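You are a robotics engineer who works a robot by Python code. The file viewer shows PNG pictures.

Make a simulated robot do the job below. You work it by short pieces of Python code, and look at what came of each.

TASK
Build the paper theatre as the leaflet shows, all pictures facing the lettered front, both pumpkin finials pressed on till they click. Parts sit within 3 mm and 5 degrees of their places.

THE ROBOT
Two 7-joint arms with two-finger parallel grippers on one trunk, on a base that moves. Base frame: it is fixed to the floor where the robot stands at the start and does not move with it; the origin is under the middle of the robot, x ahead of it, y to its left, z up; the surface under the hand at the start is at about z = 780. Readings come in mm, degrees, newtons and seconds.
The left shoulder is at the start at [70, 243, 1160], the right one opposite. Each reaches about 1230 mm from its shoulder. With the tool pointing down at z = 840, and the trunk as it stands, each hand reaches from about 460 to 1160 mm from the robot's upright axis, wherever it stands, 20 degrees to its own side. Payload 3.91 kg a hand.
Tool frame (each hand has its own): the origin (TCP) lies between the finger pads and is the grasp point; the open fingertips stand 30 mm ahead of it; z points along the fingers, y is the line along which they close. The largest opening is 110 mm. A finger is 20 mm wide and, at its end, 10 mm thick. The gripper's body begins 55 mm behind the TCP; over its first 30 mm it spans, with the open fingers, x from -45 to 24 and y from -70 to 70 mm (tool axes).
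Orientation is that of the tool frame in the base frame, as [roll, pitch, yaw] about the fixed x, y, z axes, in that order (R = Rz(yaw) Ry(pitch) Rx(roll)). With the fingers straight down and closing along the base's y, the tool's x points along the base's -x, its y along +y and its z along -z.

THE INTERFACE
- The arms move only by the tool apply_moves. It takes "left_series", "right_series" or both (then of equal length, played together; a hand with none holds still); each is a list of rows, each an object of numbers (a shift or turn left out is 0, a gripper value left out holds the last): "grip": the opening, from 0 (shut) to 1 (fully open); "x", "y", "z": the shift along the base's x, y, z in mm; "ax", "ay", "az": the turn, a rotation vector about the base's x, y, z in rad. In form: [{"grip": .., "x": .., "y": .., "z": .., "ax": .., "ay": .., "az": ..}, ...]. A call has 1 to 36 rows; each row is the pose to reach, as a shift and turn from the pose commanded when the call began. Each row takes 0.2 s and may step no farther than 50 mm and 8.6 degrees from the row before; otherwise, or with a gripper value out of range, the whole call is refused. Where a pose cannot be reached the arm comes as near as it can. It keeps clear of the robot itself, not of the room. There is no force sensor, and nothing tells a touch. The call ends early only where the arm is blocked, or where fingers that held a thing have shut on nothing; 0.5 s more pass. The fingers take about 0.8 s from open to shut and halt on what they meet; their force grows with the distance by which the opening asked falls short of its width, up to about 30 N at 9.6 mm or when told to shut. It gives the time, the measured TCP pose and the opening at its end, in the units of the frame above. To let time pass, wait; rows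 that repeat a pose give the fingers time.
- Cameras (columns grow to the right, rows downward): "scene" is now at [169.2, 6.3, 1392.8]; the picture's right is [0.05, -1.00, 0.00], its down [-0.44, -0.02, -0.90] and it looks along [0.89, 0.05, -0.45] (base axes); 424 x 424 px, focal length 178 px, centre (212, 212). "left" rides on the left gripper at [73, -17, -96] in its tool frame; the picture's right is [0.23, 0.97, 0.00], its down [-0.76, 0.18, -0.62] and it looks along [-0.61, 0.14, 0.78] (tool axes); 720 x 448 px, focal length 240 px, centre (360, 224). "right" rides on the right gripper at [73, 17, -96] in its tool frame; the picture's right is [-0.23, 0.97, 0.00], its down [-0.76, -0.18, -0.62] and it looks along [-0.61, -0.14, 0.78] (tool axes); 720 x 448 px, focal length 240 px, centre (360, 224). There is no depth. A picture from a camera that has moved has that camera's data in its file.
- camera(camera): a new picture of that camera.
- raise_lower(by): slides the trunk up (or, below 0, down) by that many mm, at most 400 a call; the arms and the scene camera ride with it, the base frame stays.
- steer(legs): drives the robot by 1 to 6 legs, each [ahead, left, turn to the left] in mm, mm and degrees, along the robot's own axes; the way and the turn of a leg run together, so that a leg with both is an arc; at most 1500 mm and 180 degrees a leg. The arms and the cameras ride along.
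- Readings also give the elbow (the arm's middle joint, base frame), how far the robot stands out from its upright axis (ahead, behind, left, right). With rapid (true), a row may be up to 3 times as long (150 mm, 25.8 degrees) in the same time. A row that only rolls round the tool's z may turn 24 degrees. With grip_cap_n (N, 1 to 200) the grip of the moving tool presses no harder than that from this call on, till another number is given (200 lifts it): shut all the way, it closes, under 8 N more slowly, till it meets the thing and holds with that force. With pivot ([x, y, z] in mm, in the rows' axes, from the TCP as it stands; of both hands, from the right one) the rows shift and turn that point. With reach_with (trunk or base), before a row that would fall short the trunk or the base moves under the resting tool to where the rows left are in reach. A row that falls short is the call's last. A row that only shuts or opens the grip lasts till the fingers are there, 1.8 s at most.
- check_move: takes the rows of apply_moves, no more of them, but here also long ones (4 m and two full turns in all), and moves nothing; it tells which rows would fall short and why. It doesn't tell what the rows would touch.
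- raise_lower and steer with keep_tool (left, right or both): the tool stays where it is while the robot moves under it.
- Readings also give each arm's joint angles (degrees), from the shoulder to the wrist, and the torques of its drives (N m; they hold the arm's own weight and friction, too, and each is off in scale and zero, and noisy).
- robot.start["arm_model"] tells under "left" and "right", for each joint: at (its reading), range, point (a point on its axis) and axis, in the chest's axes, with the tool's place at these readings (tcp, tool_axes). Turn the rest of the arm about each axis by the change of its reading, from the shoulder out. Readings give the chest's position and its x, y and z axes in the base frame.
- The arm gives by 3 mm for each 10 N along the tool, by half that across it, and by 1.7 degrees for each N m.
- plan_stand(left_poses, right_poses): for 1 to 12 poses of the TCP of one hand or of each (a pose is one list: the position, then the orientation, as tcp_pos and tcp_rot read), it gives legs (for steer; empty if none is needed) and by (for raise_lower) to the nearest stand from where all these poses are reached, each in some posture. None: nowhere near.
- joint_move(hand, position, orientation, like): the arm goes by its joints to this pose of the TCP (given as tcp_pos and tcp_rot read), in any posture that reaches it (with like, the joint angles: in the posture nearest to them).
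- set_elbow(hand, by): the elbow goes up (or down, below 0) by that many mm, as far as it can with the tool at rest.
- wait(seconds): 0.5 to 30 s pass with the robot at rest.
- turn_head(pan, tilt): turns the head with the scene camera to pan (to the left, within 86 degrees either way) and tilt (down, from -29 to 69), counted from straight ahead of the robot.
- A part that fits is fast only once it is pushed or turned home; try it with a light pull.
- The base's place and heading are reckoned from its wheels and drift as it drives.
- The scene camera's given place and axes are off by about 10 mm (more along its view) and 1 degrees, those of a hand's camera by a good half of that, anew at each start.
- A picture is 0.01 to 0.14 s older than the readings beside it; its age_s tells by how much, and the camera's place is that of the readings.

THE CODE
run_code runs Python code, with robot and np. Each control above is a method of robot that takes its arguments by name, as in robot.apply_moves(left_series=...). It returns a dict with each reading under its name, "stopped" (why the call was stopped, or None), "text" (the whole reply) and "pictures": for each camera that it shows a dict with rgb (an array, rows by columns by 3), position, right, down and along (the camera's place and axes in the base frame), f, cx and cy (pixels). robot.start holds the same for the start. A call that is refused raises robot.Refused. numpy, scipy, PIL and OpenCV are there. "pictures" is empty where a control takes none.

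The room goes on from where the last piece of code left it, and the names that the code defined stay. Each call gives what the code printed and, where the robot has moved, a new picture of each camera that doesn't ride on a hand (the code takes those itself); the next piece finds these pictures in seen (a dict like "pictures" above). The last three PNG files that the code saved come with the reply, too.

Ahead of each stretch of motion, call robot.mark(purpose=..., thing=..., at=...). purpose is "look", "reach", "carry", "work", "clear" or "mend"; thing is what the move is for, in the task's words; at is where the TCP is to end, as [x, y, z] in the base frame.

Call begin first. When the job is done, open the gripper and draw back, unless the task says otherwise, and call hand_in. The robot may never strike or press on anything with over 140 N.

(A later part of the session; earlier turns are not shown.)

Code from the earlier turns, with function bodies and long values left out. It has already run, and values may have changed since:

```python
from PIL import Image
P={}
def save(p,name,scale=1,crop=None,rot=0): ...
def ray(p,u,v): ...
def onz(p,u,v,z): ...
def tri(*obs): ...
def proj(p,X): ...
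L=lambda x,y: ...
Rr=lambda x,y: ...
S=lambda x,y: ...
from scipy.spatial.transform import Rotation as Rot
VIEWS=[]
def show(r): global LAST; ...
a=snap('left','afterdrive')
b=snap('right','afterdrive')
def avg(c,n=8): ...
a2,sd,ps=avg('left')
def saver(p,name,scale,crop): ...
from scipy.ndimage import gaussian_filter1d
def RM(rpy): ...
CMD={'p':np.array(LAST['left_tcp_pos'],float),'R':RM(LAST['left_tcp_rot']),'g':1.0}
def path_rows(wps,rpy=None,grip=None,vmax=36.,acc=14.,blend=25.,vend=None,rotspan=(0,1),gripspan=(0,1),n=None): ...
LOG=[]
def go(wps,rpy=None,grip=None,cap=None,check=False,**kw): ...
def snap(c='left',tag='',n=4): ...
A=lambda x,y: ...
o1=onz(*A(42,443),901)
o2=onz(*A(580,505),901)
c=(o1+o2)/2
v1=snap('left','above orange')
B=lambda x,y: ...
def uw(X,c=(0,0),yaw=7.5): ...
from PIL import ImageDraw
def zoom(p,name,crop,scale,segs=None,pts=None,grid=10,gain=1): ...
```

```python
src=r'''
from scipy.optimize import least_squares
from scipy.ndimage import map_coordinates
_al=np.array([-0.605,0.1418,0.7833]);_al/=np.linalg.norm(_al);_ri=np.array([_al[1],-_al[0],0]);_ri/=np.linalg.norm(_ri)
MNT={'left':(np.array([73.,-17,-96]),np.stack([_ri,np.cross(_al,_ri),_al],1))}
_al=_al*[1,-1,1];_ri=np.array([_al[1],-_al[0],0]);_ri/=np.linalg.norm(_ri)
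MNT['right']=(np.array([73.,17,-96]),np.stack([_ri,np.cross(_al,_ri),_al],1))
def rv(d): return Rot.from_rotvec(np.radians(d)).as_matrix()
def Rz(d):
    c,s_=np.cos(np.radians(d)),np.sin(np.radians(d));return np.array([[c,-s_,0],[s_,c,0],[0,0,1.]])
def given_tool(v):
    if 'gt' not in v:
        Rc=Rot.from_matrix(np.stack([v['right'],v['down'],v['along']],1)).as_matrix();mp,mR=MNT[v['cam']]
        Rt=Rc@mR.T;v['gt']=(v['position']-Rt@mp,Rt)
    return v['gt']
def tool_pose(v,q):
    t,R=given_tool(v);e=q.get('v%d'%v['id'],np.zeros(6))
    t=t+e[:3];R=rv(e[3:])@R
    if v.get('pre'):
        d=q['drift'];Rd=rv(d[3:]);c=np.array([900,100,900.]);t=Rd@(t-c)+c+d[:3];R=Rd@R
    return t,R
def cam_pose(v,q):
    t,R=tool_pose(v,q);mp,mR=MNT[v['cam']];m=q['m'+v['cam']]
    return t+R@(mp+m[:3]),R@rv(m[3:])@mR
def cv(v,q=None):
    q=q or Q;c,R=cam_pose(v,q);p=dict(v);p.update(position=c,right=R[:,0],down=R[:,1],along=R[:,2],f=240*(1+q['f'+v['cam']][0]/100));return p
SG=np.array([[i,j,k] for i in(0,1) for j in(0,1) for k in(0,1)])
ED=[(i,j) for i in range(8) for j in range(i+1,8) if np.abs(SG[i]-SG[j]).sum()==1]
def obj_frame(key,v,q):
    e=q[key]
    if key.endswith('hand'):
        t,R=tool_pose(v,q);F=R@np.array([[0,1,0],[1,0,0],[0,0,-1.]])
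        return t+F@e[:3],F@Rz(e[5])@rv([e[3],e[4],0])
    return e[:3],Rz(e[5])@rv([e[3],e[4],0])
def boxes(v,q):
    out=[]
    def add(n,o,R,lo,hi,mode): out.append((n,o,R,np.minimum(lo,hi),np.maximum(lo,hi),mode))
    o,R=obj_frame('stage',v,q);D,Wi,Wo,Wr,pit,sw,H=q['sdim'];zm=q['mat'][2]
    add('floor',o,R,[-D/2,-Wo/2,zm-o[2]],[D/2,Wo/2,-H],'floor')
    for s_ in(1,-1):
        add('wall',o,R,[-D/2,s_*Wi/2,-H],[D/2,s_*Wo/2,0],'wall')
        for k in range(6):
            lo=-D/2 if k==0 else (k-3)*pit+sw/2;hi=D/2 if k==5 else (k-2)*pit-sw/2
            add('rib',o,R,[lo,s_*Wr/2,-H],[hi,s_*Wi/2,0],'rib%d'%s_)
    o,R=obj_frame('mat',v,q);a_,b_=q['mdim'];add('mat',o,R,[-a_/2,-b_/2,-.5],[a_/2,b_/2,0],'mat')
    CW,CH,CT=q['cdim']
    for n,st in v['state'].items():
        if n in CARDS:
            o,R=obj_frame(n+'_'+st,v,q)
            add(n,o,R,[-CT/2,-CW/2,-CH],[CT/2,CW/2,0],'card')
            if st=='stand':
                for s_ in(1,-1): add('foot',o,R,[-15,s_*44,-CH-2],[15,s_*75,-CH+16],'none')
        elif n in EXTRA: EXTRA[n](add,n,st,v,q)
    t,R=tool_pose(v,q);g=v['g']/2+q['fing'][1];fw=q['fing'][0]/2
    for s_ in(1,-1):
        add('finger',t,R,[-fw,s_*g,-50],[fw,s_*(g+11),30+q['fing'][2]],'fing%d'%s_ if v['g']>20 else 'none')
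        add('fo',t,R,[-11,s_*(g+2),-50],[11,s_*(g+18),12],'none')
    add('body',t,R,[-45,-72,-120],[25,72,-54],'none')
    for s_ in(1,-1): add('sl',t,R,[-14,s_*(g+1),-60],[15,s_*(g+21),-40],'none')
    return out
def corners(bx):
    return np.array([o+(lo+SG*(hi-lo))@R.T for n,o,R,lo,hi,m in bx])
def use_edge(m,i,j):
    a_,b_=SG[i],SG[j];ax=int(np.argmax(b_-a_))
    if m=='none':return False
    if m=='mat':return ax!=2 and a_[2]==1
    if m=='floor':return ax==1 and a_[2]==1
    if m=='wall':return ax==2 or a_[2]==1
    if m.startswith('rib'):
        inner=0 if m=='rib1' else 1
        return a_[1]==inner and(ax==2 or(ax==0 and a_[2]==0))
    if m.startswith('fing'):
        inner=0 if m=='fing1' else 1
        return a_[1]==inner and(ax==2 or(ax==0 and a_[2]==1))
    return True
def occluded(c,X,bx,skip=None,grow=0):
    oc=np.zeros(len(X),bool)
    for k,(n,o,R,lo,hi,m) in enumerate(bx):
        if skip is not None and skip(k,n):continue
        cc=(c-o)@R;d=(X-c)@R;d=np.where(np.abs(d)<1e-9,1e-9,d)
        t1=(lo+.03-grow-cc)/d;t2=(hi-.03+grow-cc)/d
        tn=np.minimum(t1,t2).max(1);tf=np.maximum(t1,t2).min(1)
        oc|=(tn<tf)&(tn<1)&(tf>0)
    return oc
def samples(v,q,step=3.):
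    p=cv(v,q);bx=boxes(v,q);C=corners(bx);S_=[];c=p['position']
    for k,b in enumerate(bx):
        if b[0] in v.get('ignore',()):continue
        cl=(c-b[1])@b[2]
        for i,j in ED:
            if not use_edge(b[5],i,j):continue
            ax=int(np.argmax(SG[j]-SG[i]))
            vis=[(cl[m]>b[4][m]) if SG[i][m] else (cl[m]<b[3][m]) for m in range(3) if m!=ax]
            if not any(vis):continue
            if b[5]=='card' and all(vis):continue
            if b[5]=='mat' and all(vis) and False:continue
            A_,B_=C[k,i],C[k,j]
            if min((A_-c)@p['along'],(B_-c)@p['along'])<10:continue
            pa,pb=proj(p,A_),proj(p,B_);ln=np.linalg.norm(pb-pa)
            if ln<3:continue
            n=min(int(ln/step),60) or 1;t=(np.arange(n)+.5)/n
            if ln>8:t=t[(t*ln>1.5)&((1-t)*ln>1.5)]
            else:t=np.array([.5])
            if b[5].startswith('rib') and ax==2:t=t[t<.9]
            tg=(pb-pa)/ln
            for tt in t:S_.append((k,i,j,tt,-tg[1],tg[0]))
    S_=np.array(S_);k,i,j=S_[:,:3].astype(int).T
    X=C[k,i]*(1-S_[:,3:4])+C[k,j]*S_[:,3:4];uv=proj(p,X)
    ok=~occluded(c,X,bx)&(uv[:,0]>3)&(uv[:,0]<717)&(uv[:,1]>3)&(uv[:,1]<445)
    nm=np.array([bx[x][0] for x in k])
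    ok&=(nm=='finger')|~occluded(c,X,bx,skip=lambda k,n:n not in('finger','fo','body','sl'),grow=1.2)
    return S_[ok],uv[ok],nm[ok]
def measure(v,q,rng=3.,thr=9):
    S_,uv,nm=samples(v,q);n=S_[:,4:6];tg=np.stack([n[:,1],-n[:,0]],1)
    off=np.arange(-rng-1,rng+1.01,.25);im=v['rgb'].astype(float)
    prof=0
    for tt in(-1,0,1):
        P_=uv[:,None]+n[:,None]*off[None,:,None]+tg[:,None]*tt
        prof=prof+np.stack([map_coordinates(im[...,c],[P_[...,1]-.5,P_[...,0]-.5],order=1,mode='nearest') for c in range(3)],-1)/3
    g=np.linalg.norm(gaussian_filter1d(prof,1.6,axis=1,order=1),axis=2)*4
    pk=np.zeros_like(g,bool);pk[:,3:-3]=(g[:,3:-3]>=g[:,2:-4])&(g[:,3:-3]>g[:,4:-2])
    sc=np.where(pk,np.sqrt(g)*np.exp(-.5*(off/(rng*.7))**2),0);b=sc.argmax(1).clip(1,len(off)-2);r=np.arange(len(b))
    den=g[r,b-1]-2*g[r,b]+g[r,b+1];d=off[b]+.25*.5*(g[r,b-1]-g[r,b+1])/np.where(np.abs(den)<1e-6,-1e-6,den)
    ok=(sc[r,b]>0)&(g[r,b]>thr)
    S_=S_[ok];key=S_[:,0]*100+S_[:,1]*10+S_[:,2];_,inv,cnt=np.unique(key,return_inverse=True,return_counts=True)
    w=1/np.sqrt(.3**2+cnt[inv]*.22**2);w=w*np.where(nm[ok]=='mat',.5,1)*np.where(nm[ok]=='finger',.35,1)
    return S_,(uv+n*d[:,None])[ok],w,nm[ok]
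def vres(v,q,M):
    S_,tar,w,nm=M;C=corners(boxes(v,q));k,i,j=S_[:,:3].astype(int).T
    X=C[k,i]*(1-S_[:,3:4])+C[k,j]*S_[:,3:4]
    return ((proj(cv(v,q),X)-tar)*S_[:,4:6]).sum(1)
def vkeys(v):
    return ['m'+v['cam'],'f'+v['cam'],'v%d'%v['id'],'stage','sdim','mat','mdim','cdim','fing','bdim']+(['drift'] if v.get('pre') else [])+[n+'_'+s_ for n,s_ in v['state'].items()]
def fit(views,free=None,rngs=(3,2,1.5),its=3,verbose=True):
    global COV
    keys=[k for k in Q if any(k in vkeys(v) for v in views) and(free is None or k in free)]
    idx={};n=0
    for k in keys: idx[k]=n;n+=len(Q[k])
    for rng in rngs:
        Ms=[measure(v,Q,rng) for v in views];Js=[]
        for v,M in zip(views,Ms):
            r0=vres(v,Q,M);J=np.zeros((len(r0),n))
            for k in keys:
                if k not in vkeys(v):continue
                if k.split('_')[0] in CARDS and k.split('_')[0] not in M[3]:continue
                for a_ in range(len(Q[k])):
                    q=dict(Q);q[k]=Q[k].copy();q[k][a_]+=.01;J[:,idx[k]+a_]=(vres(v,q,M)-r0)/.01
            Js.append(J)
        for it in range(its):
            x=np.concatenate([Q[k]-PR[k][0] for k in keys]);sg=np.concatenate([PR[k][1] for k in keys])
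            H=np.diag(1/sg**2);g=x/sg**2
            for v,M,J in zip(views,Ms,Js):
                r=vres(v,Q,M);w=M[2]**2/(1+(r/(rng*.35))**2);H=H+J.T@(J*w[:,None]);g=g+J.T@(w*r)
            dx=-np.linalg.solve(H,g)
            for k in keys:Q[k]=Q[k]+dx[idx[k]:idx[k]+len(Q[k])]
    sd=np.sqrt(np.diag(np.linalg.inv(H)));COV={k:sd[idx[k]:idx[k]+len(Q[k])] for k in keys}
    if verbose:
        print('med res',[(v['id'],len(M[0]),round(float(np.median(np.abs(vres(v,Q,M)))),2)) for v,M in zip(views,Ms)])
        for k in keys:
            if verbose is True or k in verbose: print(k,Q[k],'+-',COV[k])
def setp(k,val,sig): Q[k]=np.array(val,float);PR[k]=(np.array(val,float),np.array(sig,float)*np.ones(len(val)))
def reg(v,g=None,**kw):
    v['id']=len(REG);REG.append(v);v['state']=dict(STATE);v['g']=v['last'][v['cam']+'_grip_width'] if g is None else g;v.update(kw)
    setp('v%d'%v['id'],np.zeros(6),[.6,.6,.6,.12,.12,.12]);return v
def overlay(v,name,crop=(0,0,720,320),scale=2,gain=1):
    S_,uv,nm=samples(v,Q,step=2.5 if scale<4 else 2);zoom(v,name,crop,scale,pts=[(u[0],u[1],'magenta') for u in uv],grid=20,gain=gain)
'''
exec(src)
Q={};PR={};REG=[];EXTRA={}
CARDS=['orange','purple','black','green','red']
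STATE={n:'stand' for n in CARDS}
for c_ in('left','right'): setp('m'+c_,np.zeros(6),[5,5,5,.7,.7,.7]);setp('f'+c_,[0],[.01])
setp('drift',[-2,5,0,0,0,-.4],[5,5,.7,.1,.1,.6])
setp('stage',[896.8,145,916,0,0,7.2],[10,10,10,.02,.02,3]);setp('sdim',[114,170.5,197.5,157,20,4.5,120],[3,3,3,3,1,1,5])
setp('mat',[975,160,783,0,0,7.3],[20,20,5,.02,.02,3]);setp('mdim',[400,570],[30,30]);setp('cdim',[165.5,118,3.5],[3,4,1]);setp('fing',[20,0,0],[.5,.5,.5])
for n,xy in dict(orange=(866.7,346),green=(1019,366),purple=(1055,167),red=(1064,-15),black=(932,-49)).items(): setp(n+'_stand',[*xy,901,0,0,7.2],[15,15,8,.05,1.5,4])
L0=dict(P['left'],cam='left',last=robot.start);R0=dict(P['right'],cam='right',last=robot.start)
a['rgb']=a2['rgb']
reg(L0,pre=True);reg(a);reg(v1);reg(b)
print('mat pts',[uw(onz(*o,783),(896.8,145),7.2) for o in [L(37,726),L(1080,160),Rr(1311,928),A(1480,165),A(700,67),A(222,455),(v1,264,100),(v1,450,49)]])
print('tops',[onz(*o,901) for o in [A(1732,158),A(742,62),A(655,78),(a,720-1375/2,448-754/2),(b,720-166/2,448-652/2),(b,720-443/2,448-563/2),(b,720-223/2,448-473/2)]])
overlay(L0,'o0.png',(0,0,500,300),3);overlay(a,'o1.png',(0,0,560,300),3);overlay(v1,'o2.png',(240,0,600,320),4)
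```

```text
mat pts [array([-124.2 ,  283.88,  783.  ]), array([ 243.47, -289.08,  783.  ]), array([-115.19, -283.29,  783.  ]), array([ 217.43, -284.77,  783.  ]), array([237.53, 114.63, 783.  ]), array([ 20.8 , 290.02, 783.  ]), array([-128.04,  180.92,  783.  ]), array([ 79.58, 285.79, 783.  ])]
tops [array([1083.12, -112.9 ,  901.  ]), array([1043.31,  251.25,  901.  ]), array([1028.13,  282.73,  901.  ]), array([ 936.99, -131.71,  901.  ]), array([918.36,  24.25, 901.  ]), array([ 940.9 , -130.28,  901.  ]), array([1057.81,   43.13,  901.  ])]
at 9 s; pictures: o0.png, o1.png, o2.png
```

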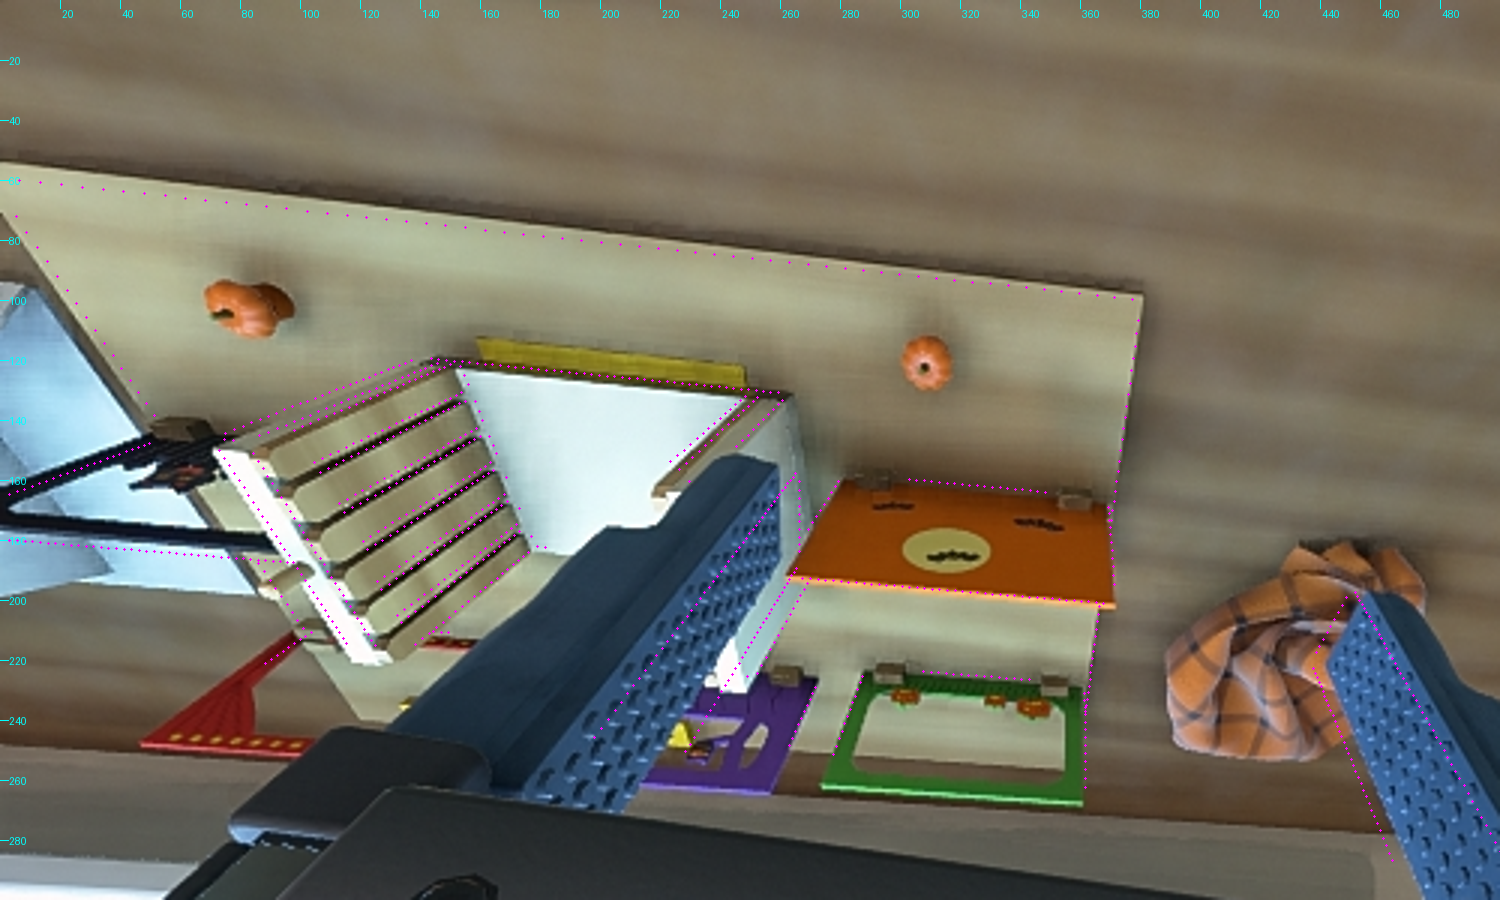

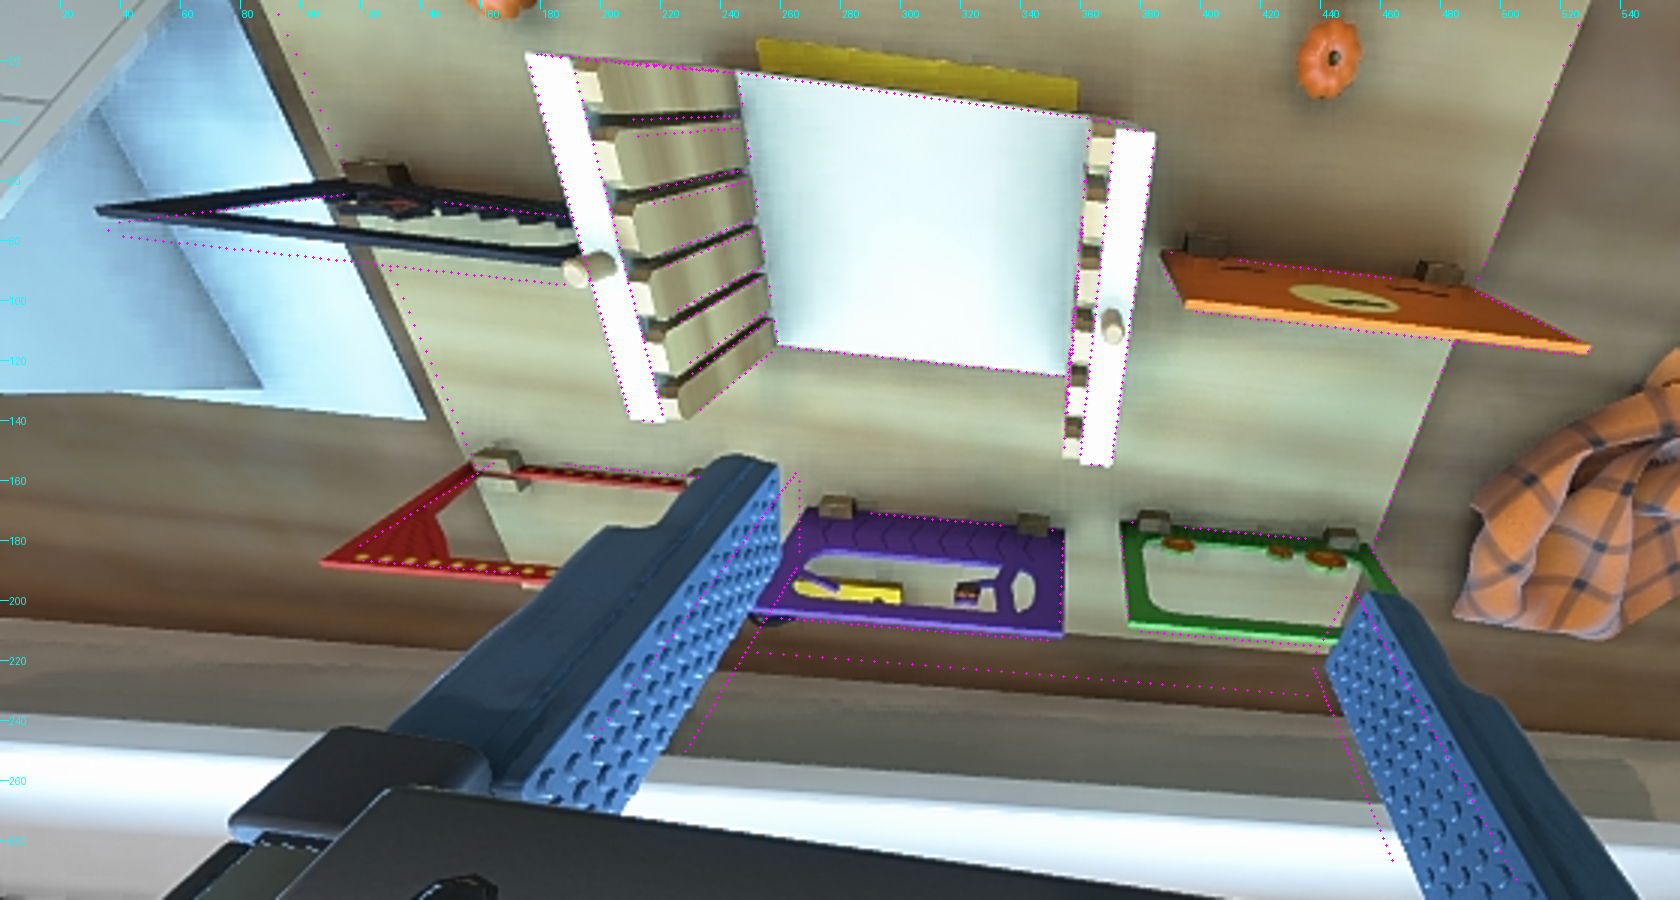

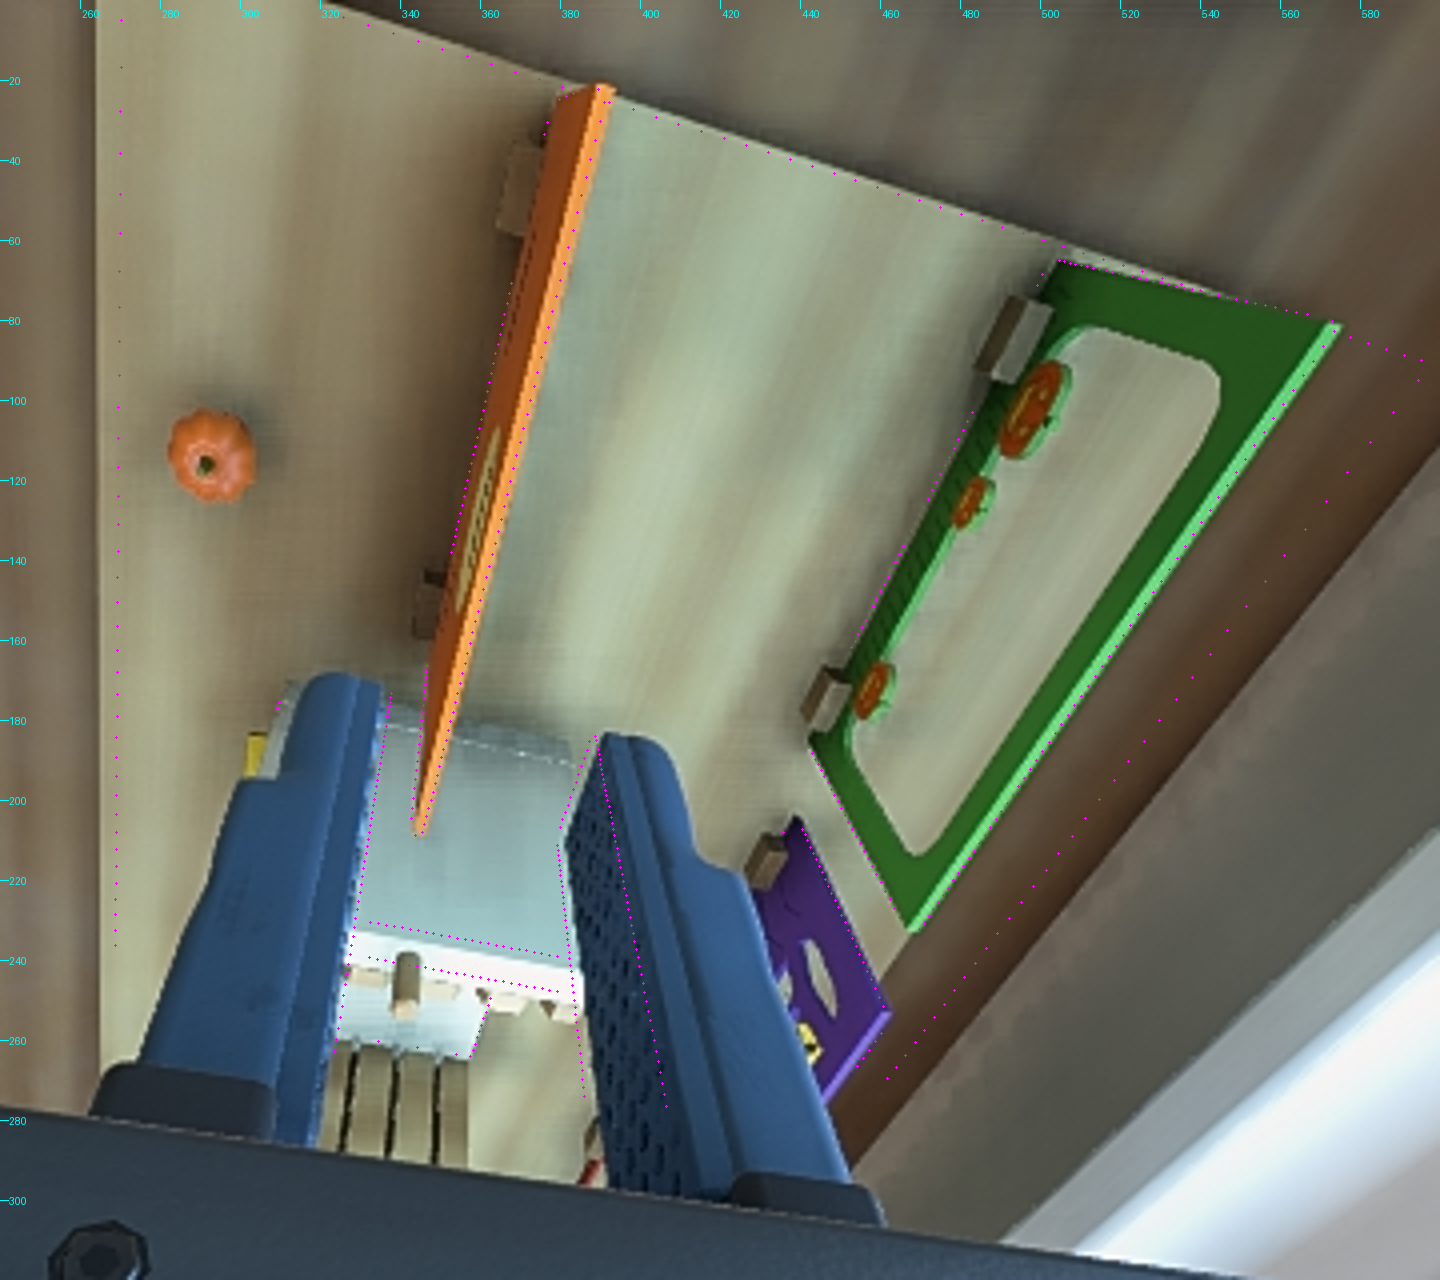

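```python
def mpt(v,q,name,s):
    s=np.array(s,float)
    if name=='finger':
        t,R=tool_pose(v,q);return t+R@np.array([s[0]*q['fing'][0]/2,s[1]*(v['g']/2+q['fing'][1]),30+q['fing'][2]])
    if name in('wo','wi','fl'):
        o,R=obj_frame('stage',v,q);D,Wi,Wo,Wr,pit,sw,H=q['sdim']
        return o+R@np.array([s[0]*D/2,s[1]*dict(wo=Wo,wi=Wi,fl=Wr)[name]/2,-H if name=='fl' else 0])
    if name=='mat':
        o,R=obj_frame('mat',v,q);return o+R@np.array([*(s*q['mdim']/2),0])
    o,R=obj_frame(name+'_'+v['state'][name],v,q);CW,CH,CT=q['cdim'];return o+R@(s*[CT/2,CW/2,CH])
def pfit(obs,keys):
    def un(x):
        q=dict(Q);n=0
        for k in keys:q[k]=x[n:n+len(Q[k])];n+=len(Q[k])
        return q
    def f(x):
        q=un(x);cs={v['id']:cv(v,q) for v in {o[0]['id']:o[0] for o in obs}.values()}
        return np.concatenate([(proj(cs[v['id']],mpt(v,q,n,s))-uv)/.7 for v,n,s,uv in obs]+[(q[k]-PR[k][0])/PR[k][1] for k in keys])
    r=least_squares(f,np.concatenate([Q[k] for k in keys]),loss='soft_l1',f_scale=2,max_nfev=12,x_scale='jac');Q.update(un(r.x))
    print('res',np.round(np.linalg.norm(r.fun[:2*len(obs)].reshape(-1,2),axis=1)*.7,1))
obs=[]
for v in(L0,a): obs+=[(v,'finger',(1,-1),(259.5,154.5)),(v,'finger',(-1,-1),(260,187)),(v,'finger',(1,1),(455.7,197.2)),(v,'finger',(-1,1),(441.7,221.5))]
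obs+=[(v1,'finger',(1,1),(391.3,183)),(v1,'finger',(-1,1),(381,210))]
for n,s_,xy in [('wo',(1,1),(178,73)),('wi',(1,1),(241,79)),('wo',(-1,1),(89,740)),('wi',(-1,1),(167,749)),('wi',(1,-1),(1068,161)),('wo',(1,-1),(1139,167)),('wi',(-1,-1),(1259,893)),('wo',(-1,-1),(1351,904)),('fl',(1,1),(266,256)),('fl',(1,-1),(846,318)),('fl',(-1,1),(222,775)),('fl',(-1,-1),(928,866))]: obs.append((a,n,s_,B(*xy)[1:]))
for n,s_,xy in [('orange',(0,1,0),(42,445)),('orange',(0,-1,0),(580,507)),('orange',(-1,-1,-1),(612,578)),('green',(1,-1,0),(655,76)),('green',(-1,-1,-1),(668,216)),('green',(-1,1,-1),(333,184)),('purple',(1,1,0),(743,60)),('purple',(-1,1,-1),(741,206)),('purple',(-1,-1,-1),(1086,236)),('red',(0,-1,0),(1732,161)),('red',(-1,-1,-1),(1535,296))]: obs.append((a,n,s_,A(*xy)[1:]))
obs.append((a,'black',(0,-1,0),(32,70)))
for n,s_,xy in [('orange',(0,1,0),(74,312)),('orange',(0,-1,0),(512,349)),('orange',(-1,1,-1),(86,449)),('orange',(-1,-1,-1),(437,482)),('green',(1,1,0),(117,45)),('green',(1,-1,0),(465,69)),('green',(-1,1,-1),(118,203)),('green',(-1,-1,-1),(410,224)),('purple',(1,1,0),(533,60)),('purple',(-1,1,-1),(470,214)),('red',(0,-1,0),(1373,127)),('wo',(-1,-1),(1272,521)),('wo',(1,-1),(1087,236)),('wo',(1,1),(566,197)),('fl',(-1,-1),(953,630)),('fl',(1,-1),(851,384)),('mat',(-1,1),(37,726)),('mat',(1,-1),(1080,160))]: obs.append((L0,n,s_,L(*xy)[1:]))
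for n,s_,xy in [('orange',(0,1,0),(606,86)),('orange',(0,-1,0),(420,835)),('orange',(-1,1,-1),(556,93)),('green',(1,1,0),(1343,325)),('green',(1,-1,0),(917,933)),('green',(-1,1,-1),(1059,260)),('green',(-1,-1,-1),(808,737)),('purple',(1,1,0),(891,1013)),('purple',(-1,1,-1),(794,815)),('fl',(1,-1),(470,1060))]: obs.append((v1,n,s_,(240+xy[0]/4,xy[1]/4)))
for n,s_,xy in [('black',(0,1,0),(166,652)),('black',(1,-1,0),(443,562)),('red',(0,1,0),(223,473)),('purple',(1,-1,0),(178,477)),('purple',(-1,-1,-1),(281,546)),('wo',(1,-1),(131,577)),('wo',(-1,-1),(56,770)),('mat',(-1,-1),(522,787)),('red',(-1,1,-1),(318,543))]: obs.append((b,n,s_,(720-xy[0]/2,448-xy[1]/2)))
for s_,xy in [((1,-1),(897,489)),((-1,-1),(871,441)),((1,1),(535,566)),((-1,1),(536,507))]: obs.append((b,'finger',s_,(720-xy[0]/2,448-xy[1]/2)))
setp('mat',[952,152,783,0,0,7.3],[20,20,5,.02,.02,3]);setp('mdim',[366,573],[30,30])
pfit(obs,list(Q))
for k in Q:print(k,Q[k])
fit(REG,rngs=(2,1.5,1.5))
overlay(L0,'o0.png',(0,0,500,300),3);overlay(a,'o1.png',(0,0,560,300),3);overlay(v1,'o2.png',(240,0,600,320),4)
```

```text
res [0.2 0.3 0.5 0.8 0.2 0.3 0.5 0.8 0.2 0.5 0.2 0.3 0.1 0.4 0.6 0.2 0.3 0.4
 0.2 0.2 0.6 0.3 0.2 0.4 0.3 0.2 0.3 0.9 0.6 0.4 0.2 0.3 0.6 0.3 0.3 0.5
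 0.4 0.2 0.2 0.1 0.2 0.2 0.4 0.6 0.2 0.9 0.4 0.8 0.4 0.3 0.  0.1 0.5 0.4
 0.8 0.1 0.2 0.4 1.3 0.4 0.2 0.3 0.2 0.5 0.1 0.2 0.1 1.1 0.7 0.1 0.1 0.6
 0.1 0.3 0.8]
mleft [-2.86 -0.11  6.34 -0.32 -0.25 -0.23]
fleft [0.]
mright [ 5.93 -0.75 -1.99 -0.82  0.09  0.13]
fright [0.]
drift [-3.4   1.39  0.19  0.01  0.01 -0.16]
stage [898.99 148.2  917.41   0.    -0.     7.33]
sdim [111.05 166.08 191.75 153.2   20.     4.5  116.53]
mat [951.98 159.25 786.13  -0.    -0.     7.42]
mdim [357.54 560.98]
cdim [162.82 112.71   3.36]
fing [19.55  0.78 -0.04]
orange_stand [869.07 345.26 899.28   0.01   0.11   7.39]
green_stand [1018.29  364.51  899.58    0.01   -0.27    7.27]
purple_stand [1054.46  170.74  898.19   -0.      0.      7.43]
red_stand [1072.32  -24.85  898.49   -0.      1.2     7.35]
black_stand [928.69 -43.23 898.26  -0.     0.     7.28]
v0 [-0.02 -0.05  0.14 -0.01  0.   -0.  ]
v1 [-0.16 -0.35 -0.49 -0.03  0.02 -0.02]
v2 [ 0.02  0.51  0.06 -0.01 -0.03  0.03]
v3 [ 0.14 -0.09  0.28  0.05 -0.01 -0.06]
med res [(0, 898, 0.13), (1, 1073, 0.14), (2, 481, 0.11), (3, 593, 0.12)]
mleft [-2.5  -0.04  6.62 -0.25 -0.4  -0.25] +- [0.36 0.27 0.83 0.09 0.09 0.12]
fleft [0.] +- [0.01]
mright [ 5.84 -1.37 -5.56 -0.81  0.08 -0.  ] +- [0.5  0.43 1.13 0.14 0.16 0.15]
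fright [0.] +- [0.01]
drift [-2.7   1.22 -0.17 -0.03 -0.01 -0.13] +- [1.16 0.98 0.57 0.08 0.09 0.15]
stage [898.75 148.82 919.89   0.01   0.     7.35] +- [0.52 0.44 0.94 0.02 0.02 0.1 ]
sdim [110.43 164.77 190.96 151.84  20.11   3.62 115.61] +- [0.23 0.37 0.38 0.33 0.06 0.13 0.42]
mat [954.11 158.31 786.47  -0.    -0.     7.33] +- [0.82 0.6  1.27 0.02 0.02 0.14]
mdim [360.61 561.69] +- [1.22 1.15]
cdim [162.16 114.53   2.86] +- [0.38 1.34 0.26]
fing [19.75  0.7   0.03] +- [0.28 0.22 0.49]
orange_stand [869.35 344.96 900.73   0.     0.01   7.39] +- [0.57 0.55 1.31 0.05 0.27 0.14]
green_stand [1018.04  364.22  900.87   -0.     -0.37    7.33] +- [0.92 0.62 1.29 0.05 0.47 0.23]
purple_stand [1053.84  171.55  900.03   -0.      0.42    7.4 ] +- [0.82 0.55 1.22 0.05 0.46 0.2 ]
red_stand [1071.6   -23.76  901.65   -0.      1.58    7.57] +- [0.91 0.99 1.27 0.05 0.45 0.44]
black_stand [928.96 -41.86 900.85  -0.    -0.1    7.35] +- [0.64 0.58 1.04 0.05 0.27 0.15]
v0 [-0.01 -0.05 -0.12 -0.02  0.01  0.  ] +- [0.6  0.6  0.52 0.09 0.1  0.12]
v1 [-0.36  0.11 -0.46 -0.07 -0.02 -0.06] +- [0.46 0.46 0.44 0.09 0.09 0.08]
v2 [ 0.38  0.27  0.3   0.02 -0.06  0.09] +- [0.5  0.52 0.44 0.09 0.1  0.09]
v3 [-0.02 -0.35  0.22  0.03  0.   -0.01] +- [0.58 0.58 0.56 0.11 0.12 0.12]
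at 9 s; pictures: o0.png, o1.png, o2.png
```

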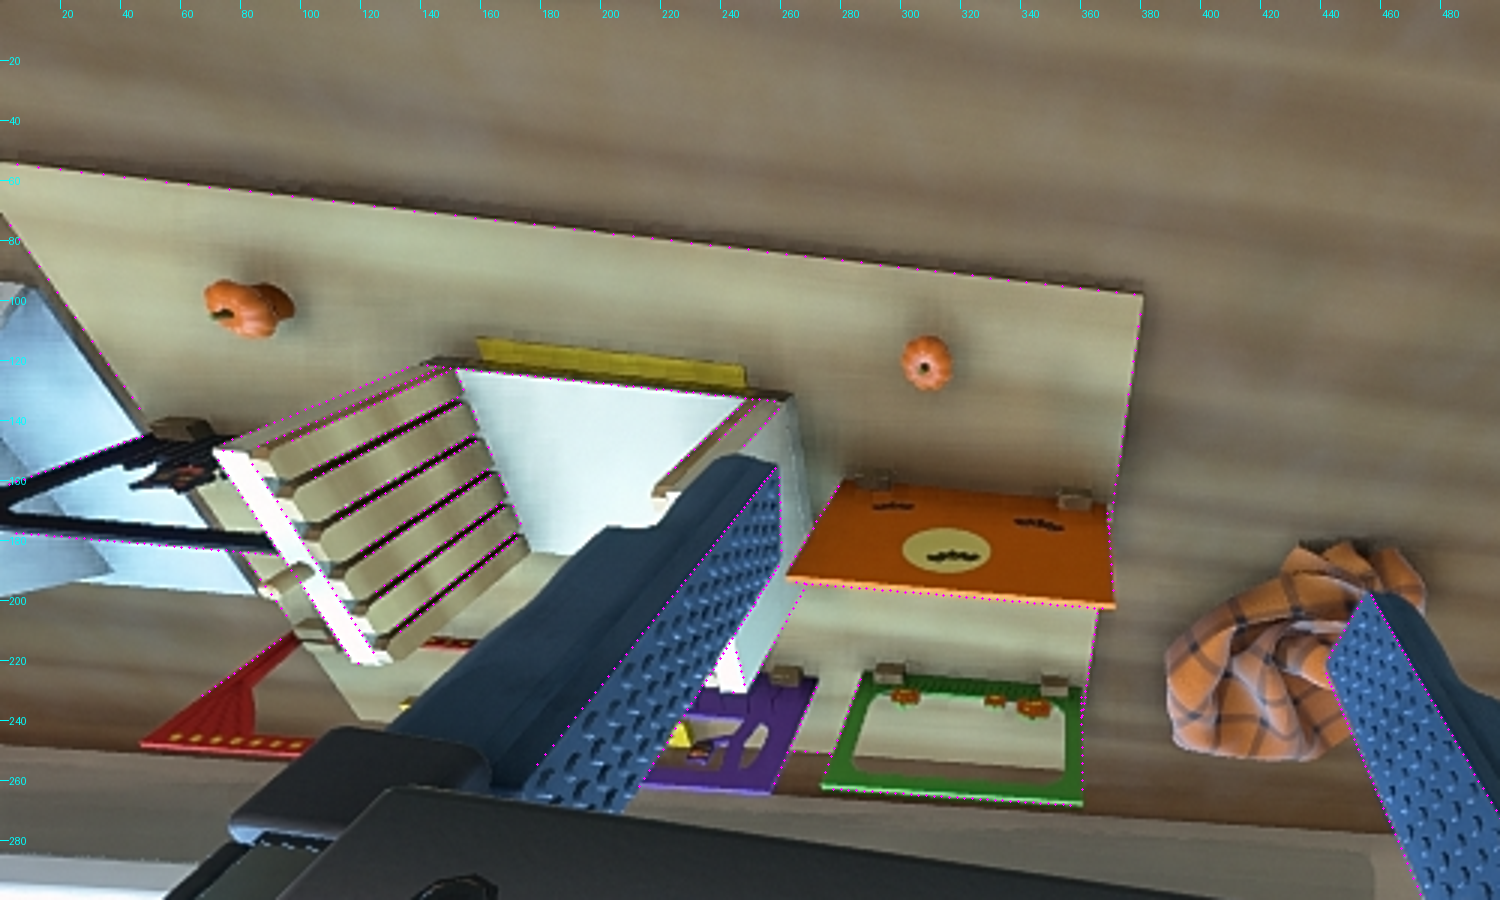

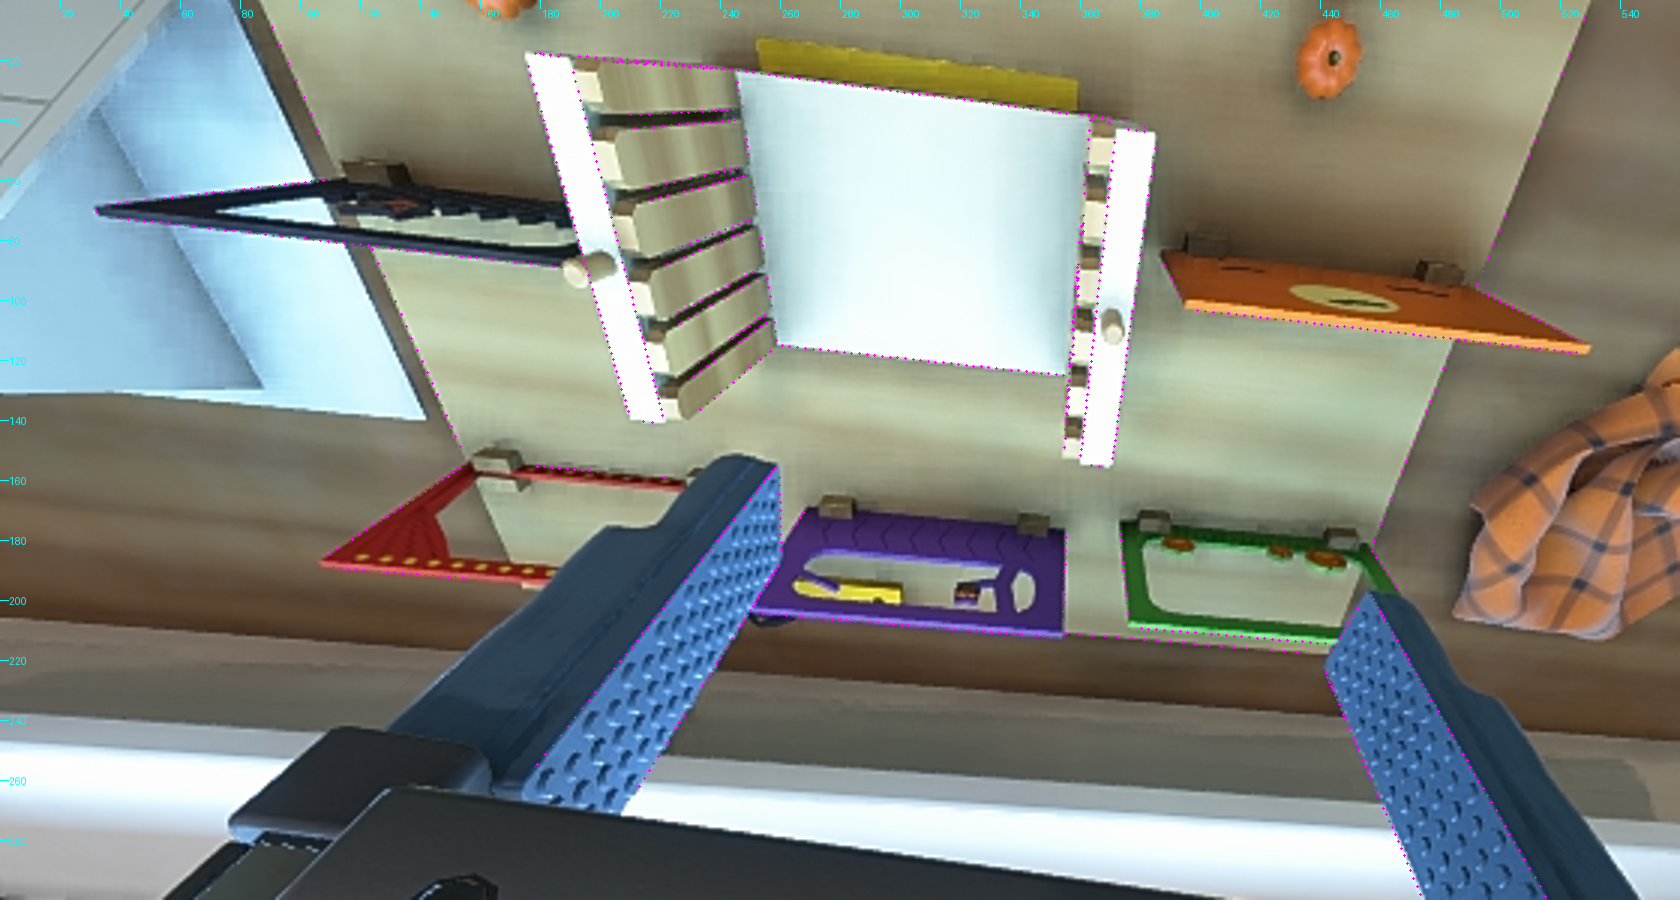

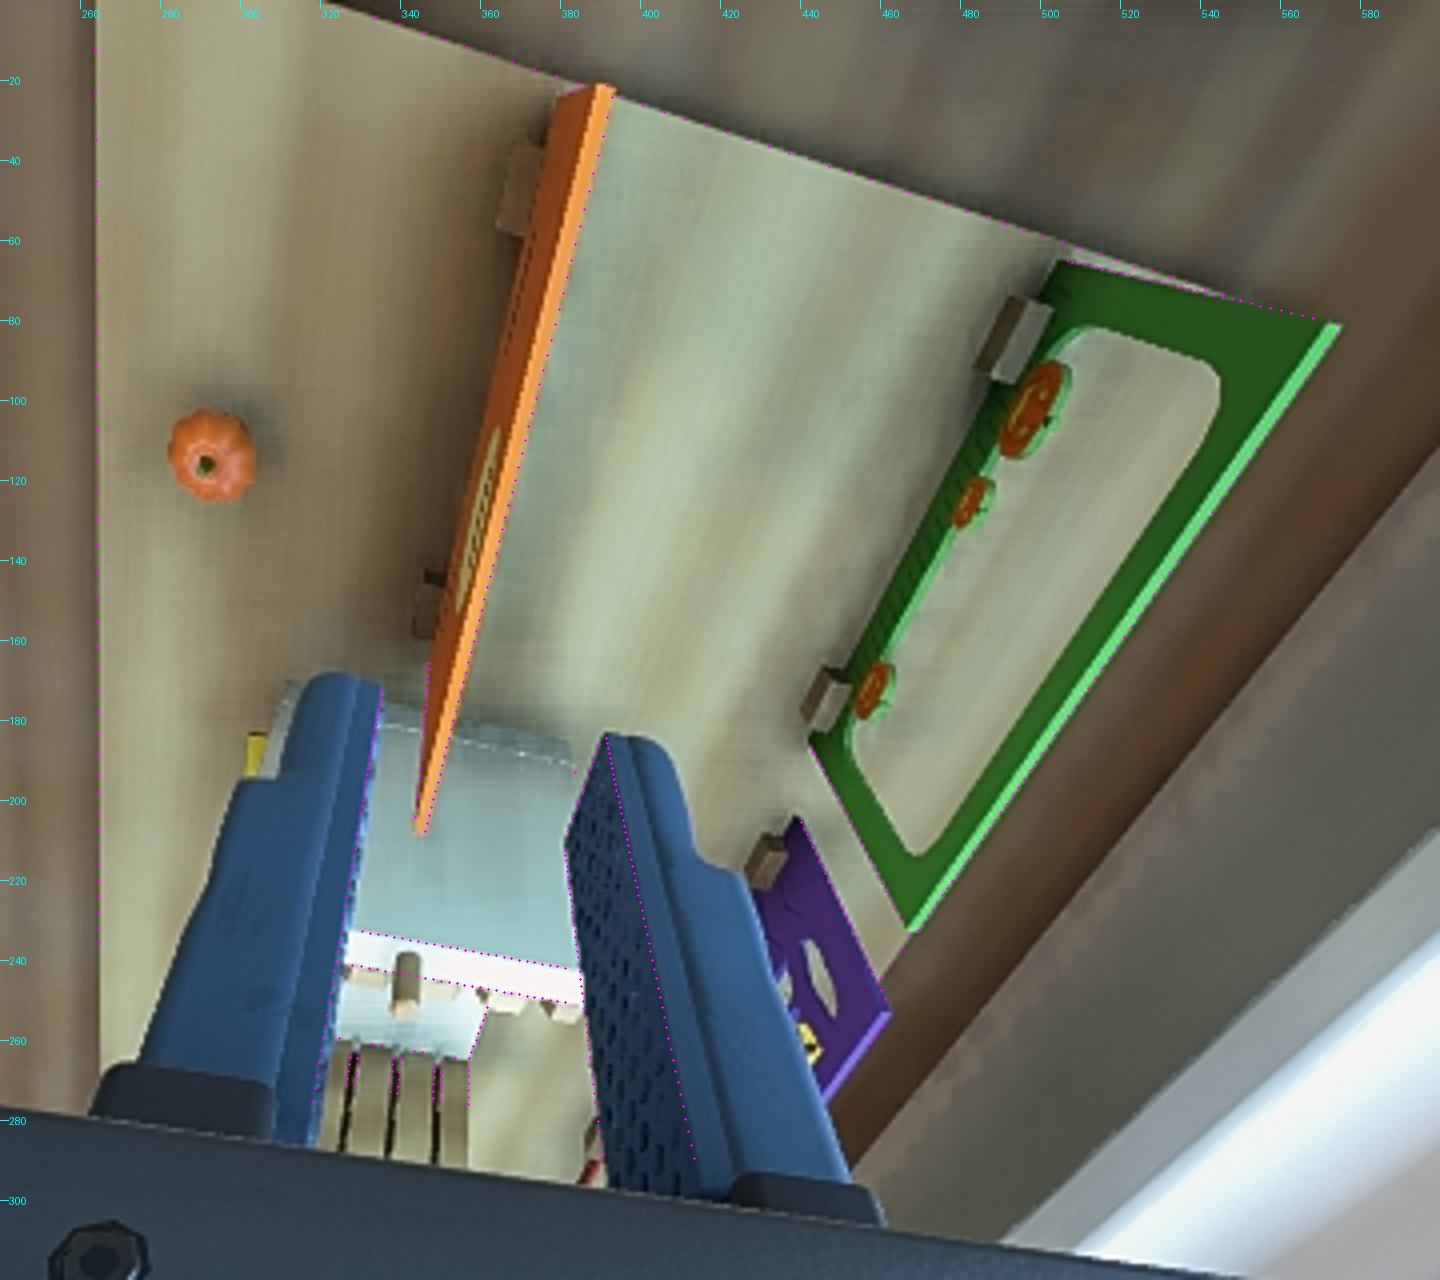

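```python
def rpy_of(R): 
    e=Rot.from_matrix(R).as_euler('xyz',degrees=True);e[0]%=360;return e
def cmp(v):
    t,R=tool_pose(v,Q);tg,Rg=given_tool(v)
    cp,cR=v['cmd'];ce=rpy_of(cR.as_matrix())
    print(v['id'],v['tag'],'fit-cmd',t-cp,rpy_of(R)-ce,'| cam-cmd',tg-cp,rpy_of(Rg)-ce,'| read-cmd',v['last']['left_tcp_pos']-cp,rpy_of(RM(v['last']['left_tcp_rot']).as_matrix())-ce)
    return t-cp,rpy_of(R)-ce
dp,dr=cmp(v1)
tg=Q['orange_stand'][:3]+[0,0,15]
r=go([tg-dp*[.7,.7,.7]],[180,0,97.35-dr[2]*.7],vmax=28)
v2=reg(snap('left','orange pregrasp'))
fit(REG,verbose=['mleft','stage','orange_stand','cdim','sdim','v4']);cmp(v2)
overlay(v2,'o.png',(180,0,620,320),3)
t,R=tool_pose(v2,Q);print('card top in tool',(Q['orange_stand'][:3]-t)@R)
```

```text
2 above orange fit-cmd [-0.75  0.11  2.57] [0.1  0.01 0.22] | cam-cmd [-1.13 -0.16  2.27] [0.17 0.02 0.13] | read-cmd [-0.6 -0.9  1.2] [0.1 0.  0.2]
{'stopped': None, 'clock': 10.4, 'left_tcp_pos': [867.8, 343.6, 915.5], 'left_tcp_rot': [179.9, 0.1, 97.3], 'left_grip_width': 30.1, 'left_joint angles': [69.5, 71.5, -70.3, 107.3, 83.5, -91.6, -48.1], 'left_joint torques': [30.36, 13.55, 16.05, 0.01, 0.03, -0.46, 0.11], 'left_elbow': [425.3, 593.6, 1101.0], 'chest position': [170.0, -147.7, 1159.1]}
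rows 6 cmd [869.87 344.88 913.93] err [-2.07 -1.28  1.57]
orange pregrasp cam in tool [ 73.42 -15.51 -97.46]
med res [(0, 915, 0.14), (1, 1103, 0.15), (2, 503, 0.11), (3, 611, 0.13), (4, 441, 0.14)]
mleft [-2.52 -0.1   6.33 -0.25 -0.35 -0.27] +- [0.31 0.23 0.77 0.08 0.08 0.1 ]
stage [898.69 148.85 920.34   0.01   0.     7.34] +- [0.43 0.4  0.85 0.02 0.02 0.09]
sdim [110.4  164.68 190.87 151.81  20.1    3.61 115.6 ] +- [0.21 0.35 0.35 0.3  0.06 0.13 0.37]
cdim [161.94 113.69   3.2 ] +- [0.32 0.65 0.2 ]
orange_stand [869.77 345.1  895.8   -0.02   0.22   7.29] +- [0.44 0.43 1.07 0.05 0.21 0.12]
v4 [-0.18  0.24 -0.12  0.09 -0.    0.06] +- [0.39 0.41 0.43 0.09 0.09 0.08]
4 orange pregrasp fit-cmd [-0.89 -0.55  2.98] [-0.12  0.06  0.09] | cam-cmd [-0.72 -0.79  3.1 ] [-0.11  0.15  0.02] | read-cmd [-2.07 -1.28  1.57] [-0.1  0.1  0.1]
card top in tool [ 0.68  0.84 21.1 ]
at 10 s; pictures: scene, o.png
```

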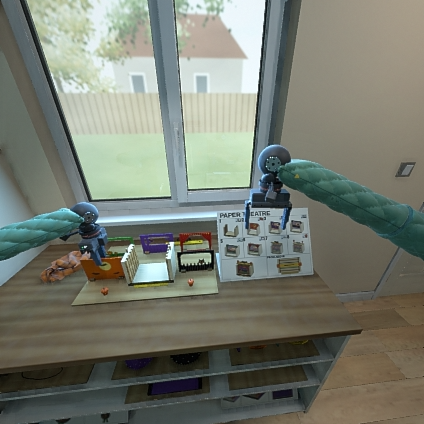

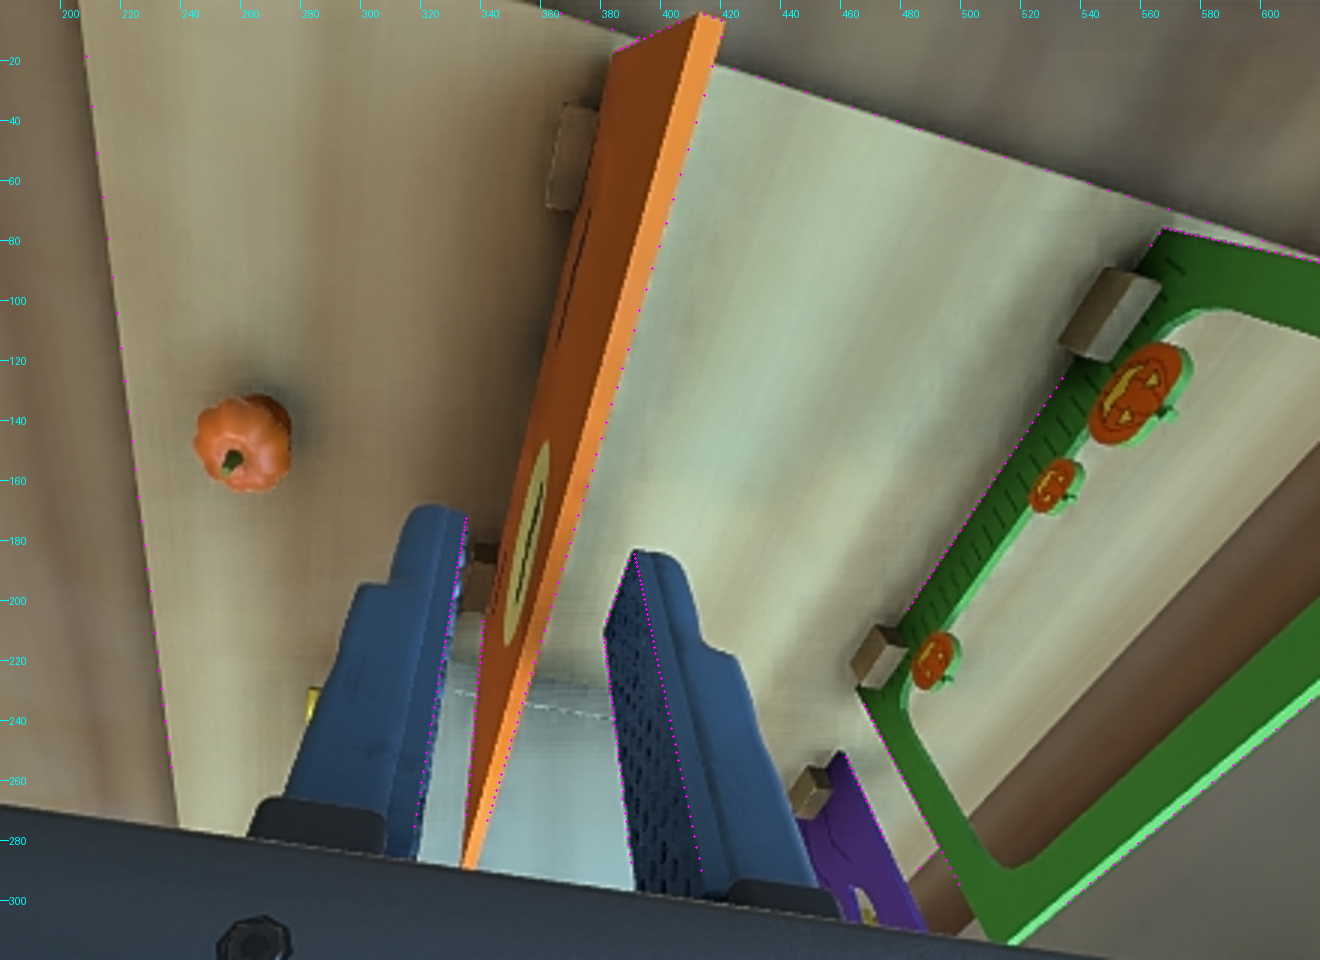

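```python
for k in Q:
    if k[0]!='v':print(k,Q[k])
overlay(L0,'o0.png',(250,140,390,280),7);overlay(a,'o1.png',(370,60,550,140),7);overlay(v1,'o2.png',(320,0,420,220),5)
```

```text
mleft [-2.52 -0.1   6.33 -0.25 -0.35 -0.27]
fleft [0.]
mright [ 5.89 -1.32 -6.05 -0.81  0.1   0.01]
fright [0.]
drift [-2.51  1.13 -0.06 -0.02 -0.   -0.18]
stage [898.69 148.85 920.34   0.01   0.     7.34]
sdim [110.4  164.68 190.87 151.81  20.1    3.61 115.6 ]
mat [953.95 158.27 786.98  -0.    -0.     7.34]
mdim [360.48 561.27]
cdim [161.94 113.69   3.2 ]
fing [19.77  0.77  0.03]
orange_stand [869.77 345.1  895.8   -0.02   0.22   7.29]
green_stand [1018.03  364.03  900.91   -0.01   -0.24    7.34]
purple_stand [1053.48  171.49  900.48   -0.      0.21    7.38]
red_stand [1071.68  -23.56  901.56   -0.      1.71    7.47]
black_stand [928.79 -41.87 901.16   0.    -0.21   7.38]
at 10 s; pictures: o0.png, o1.png, o2.png
```

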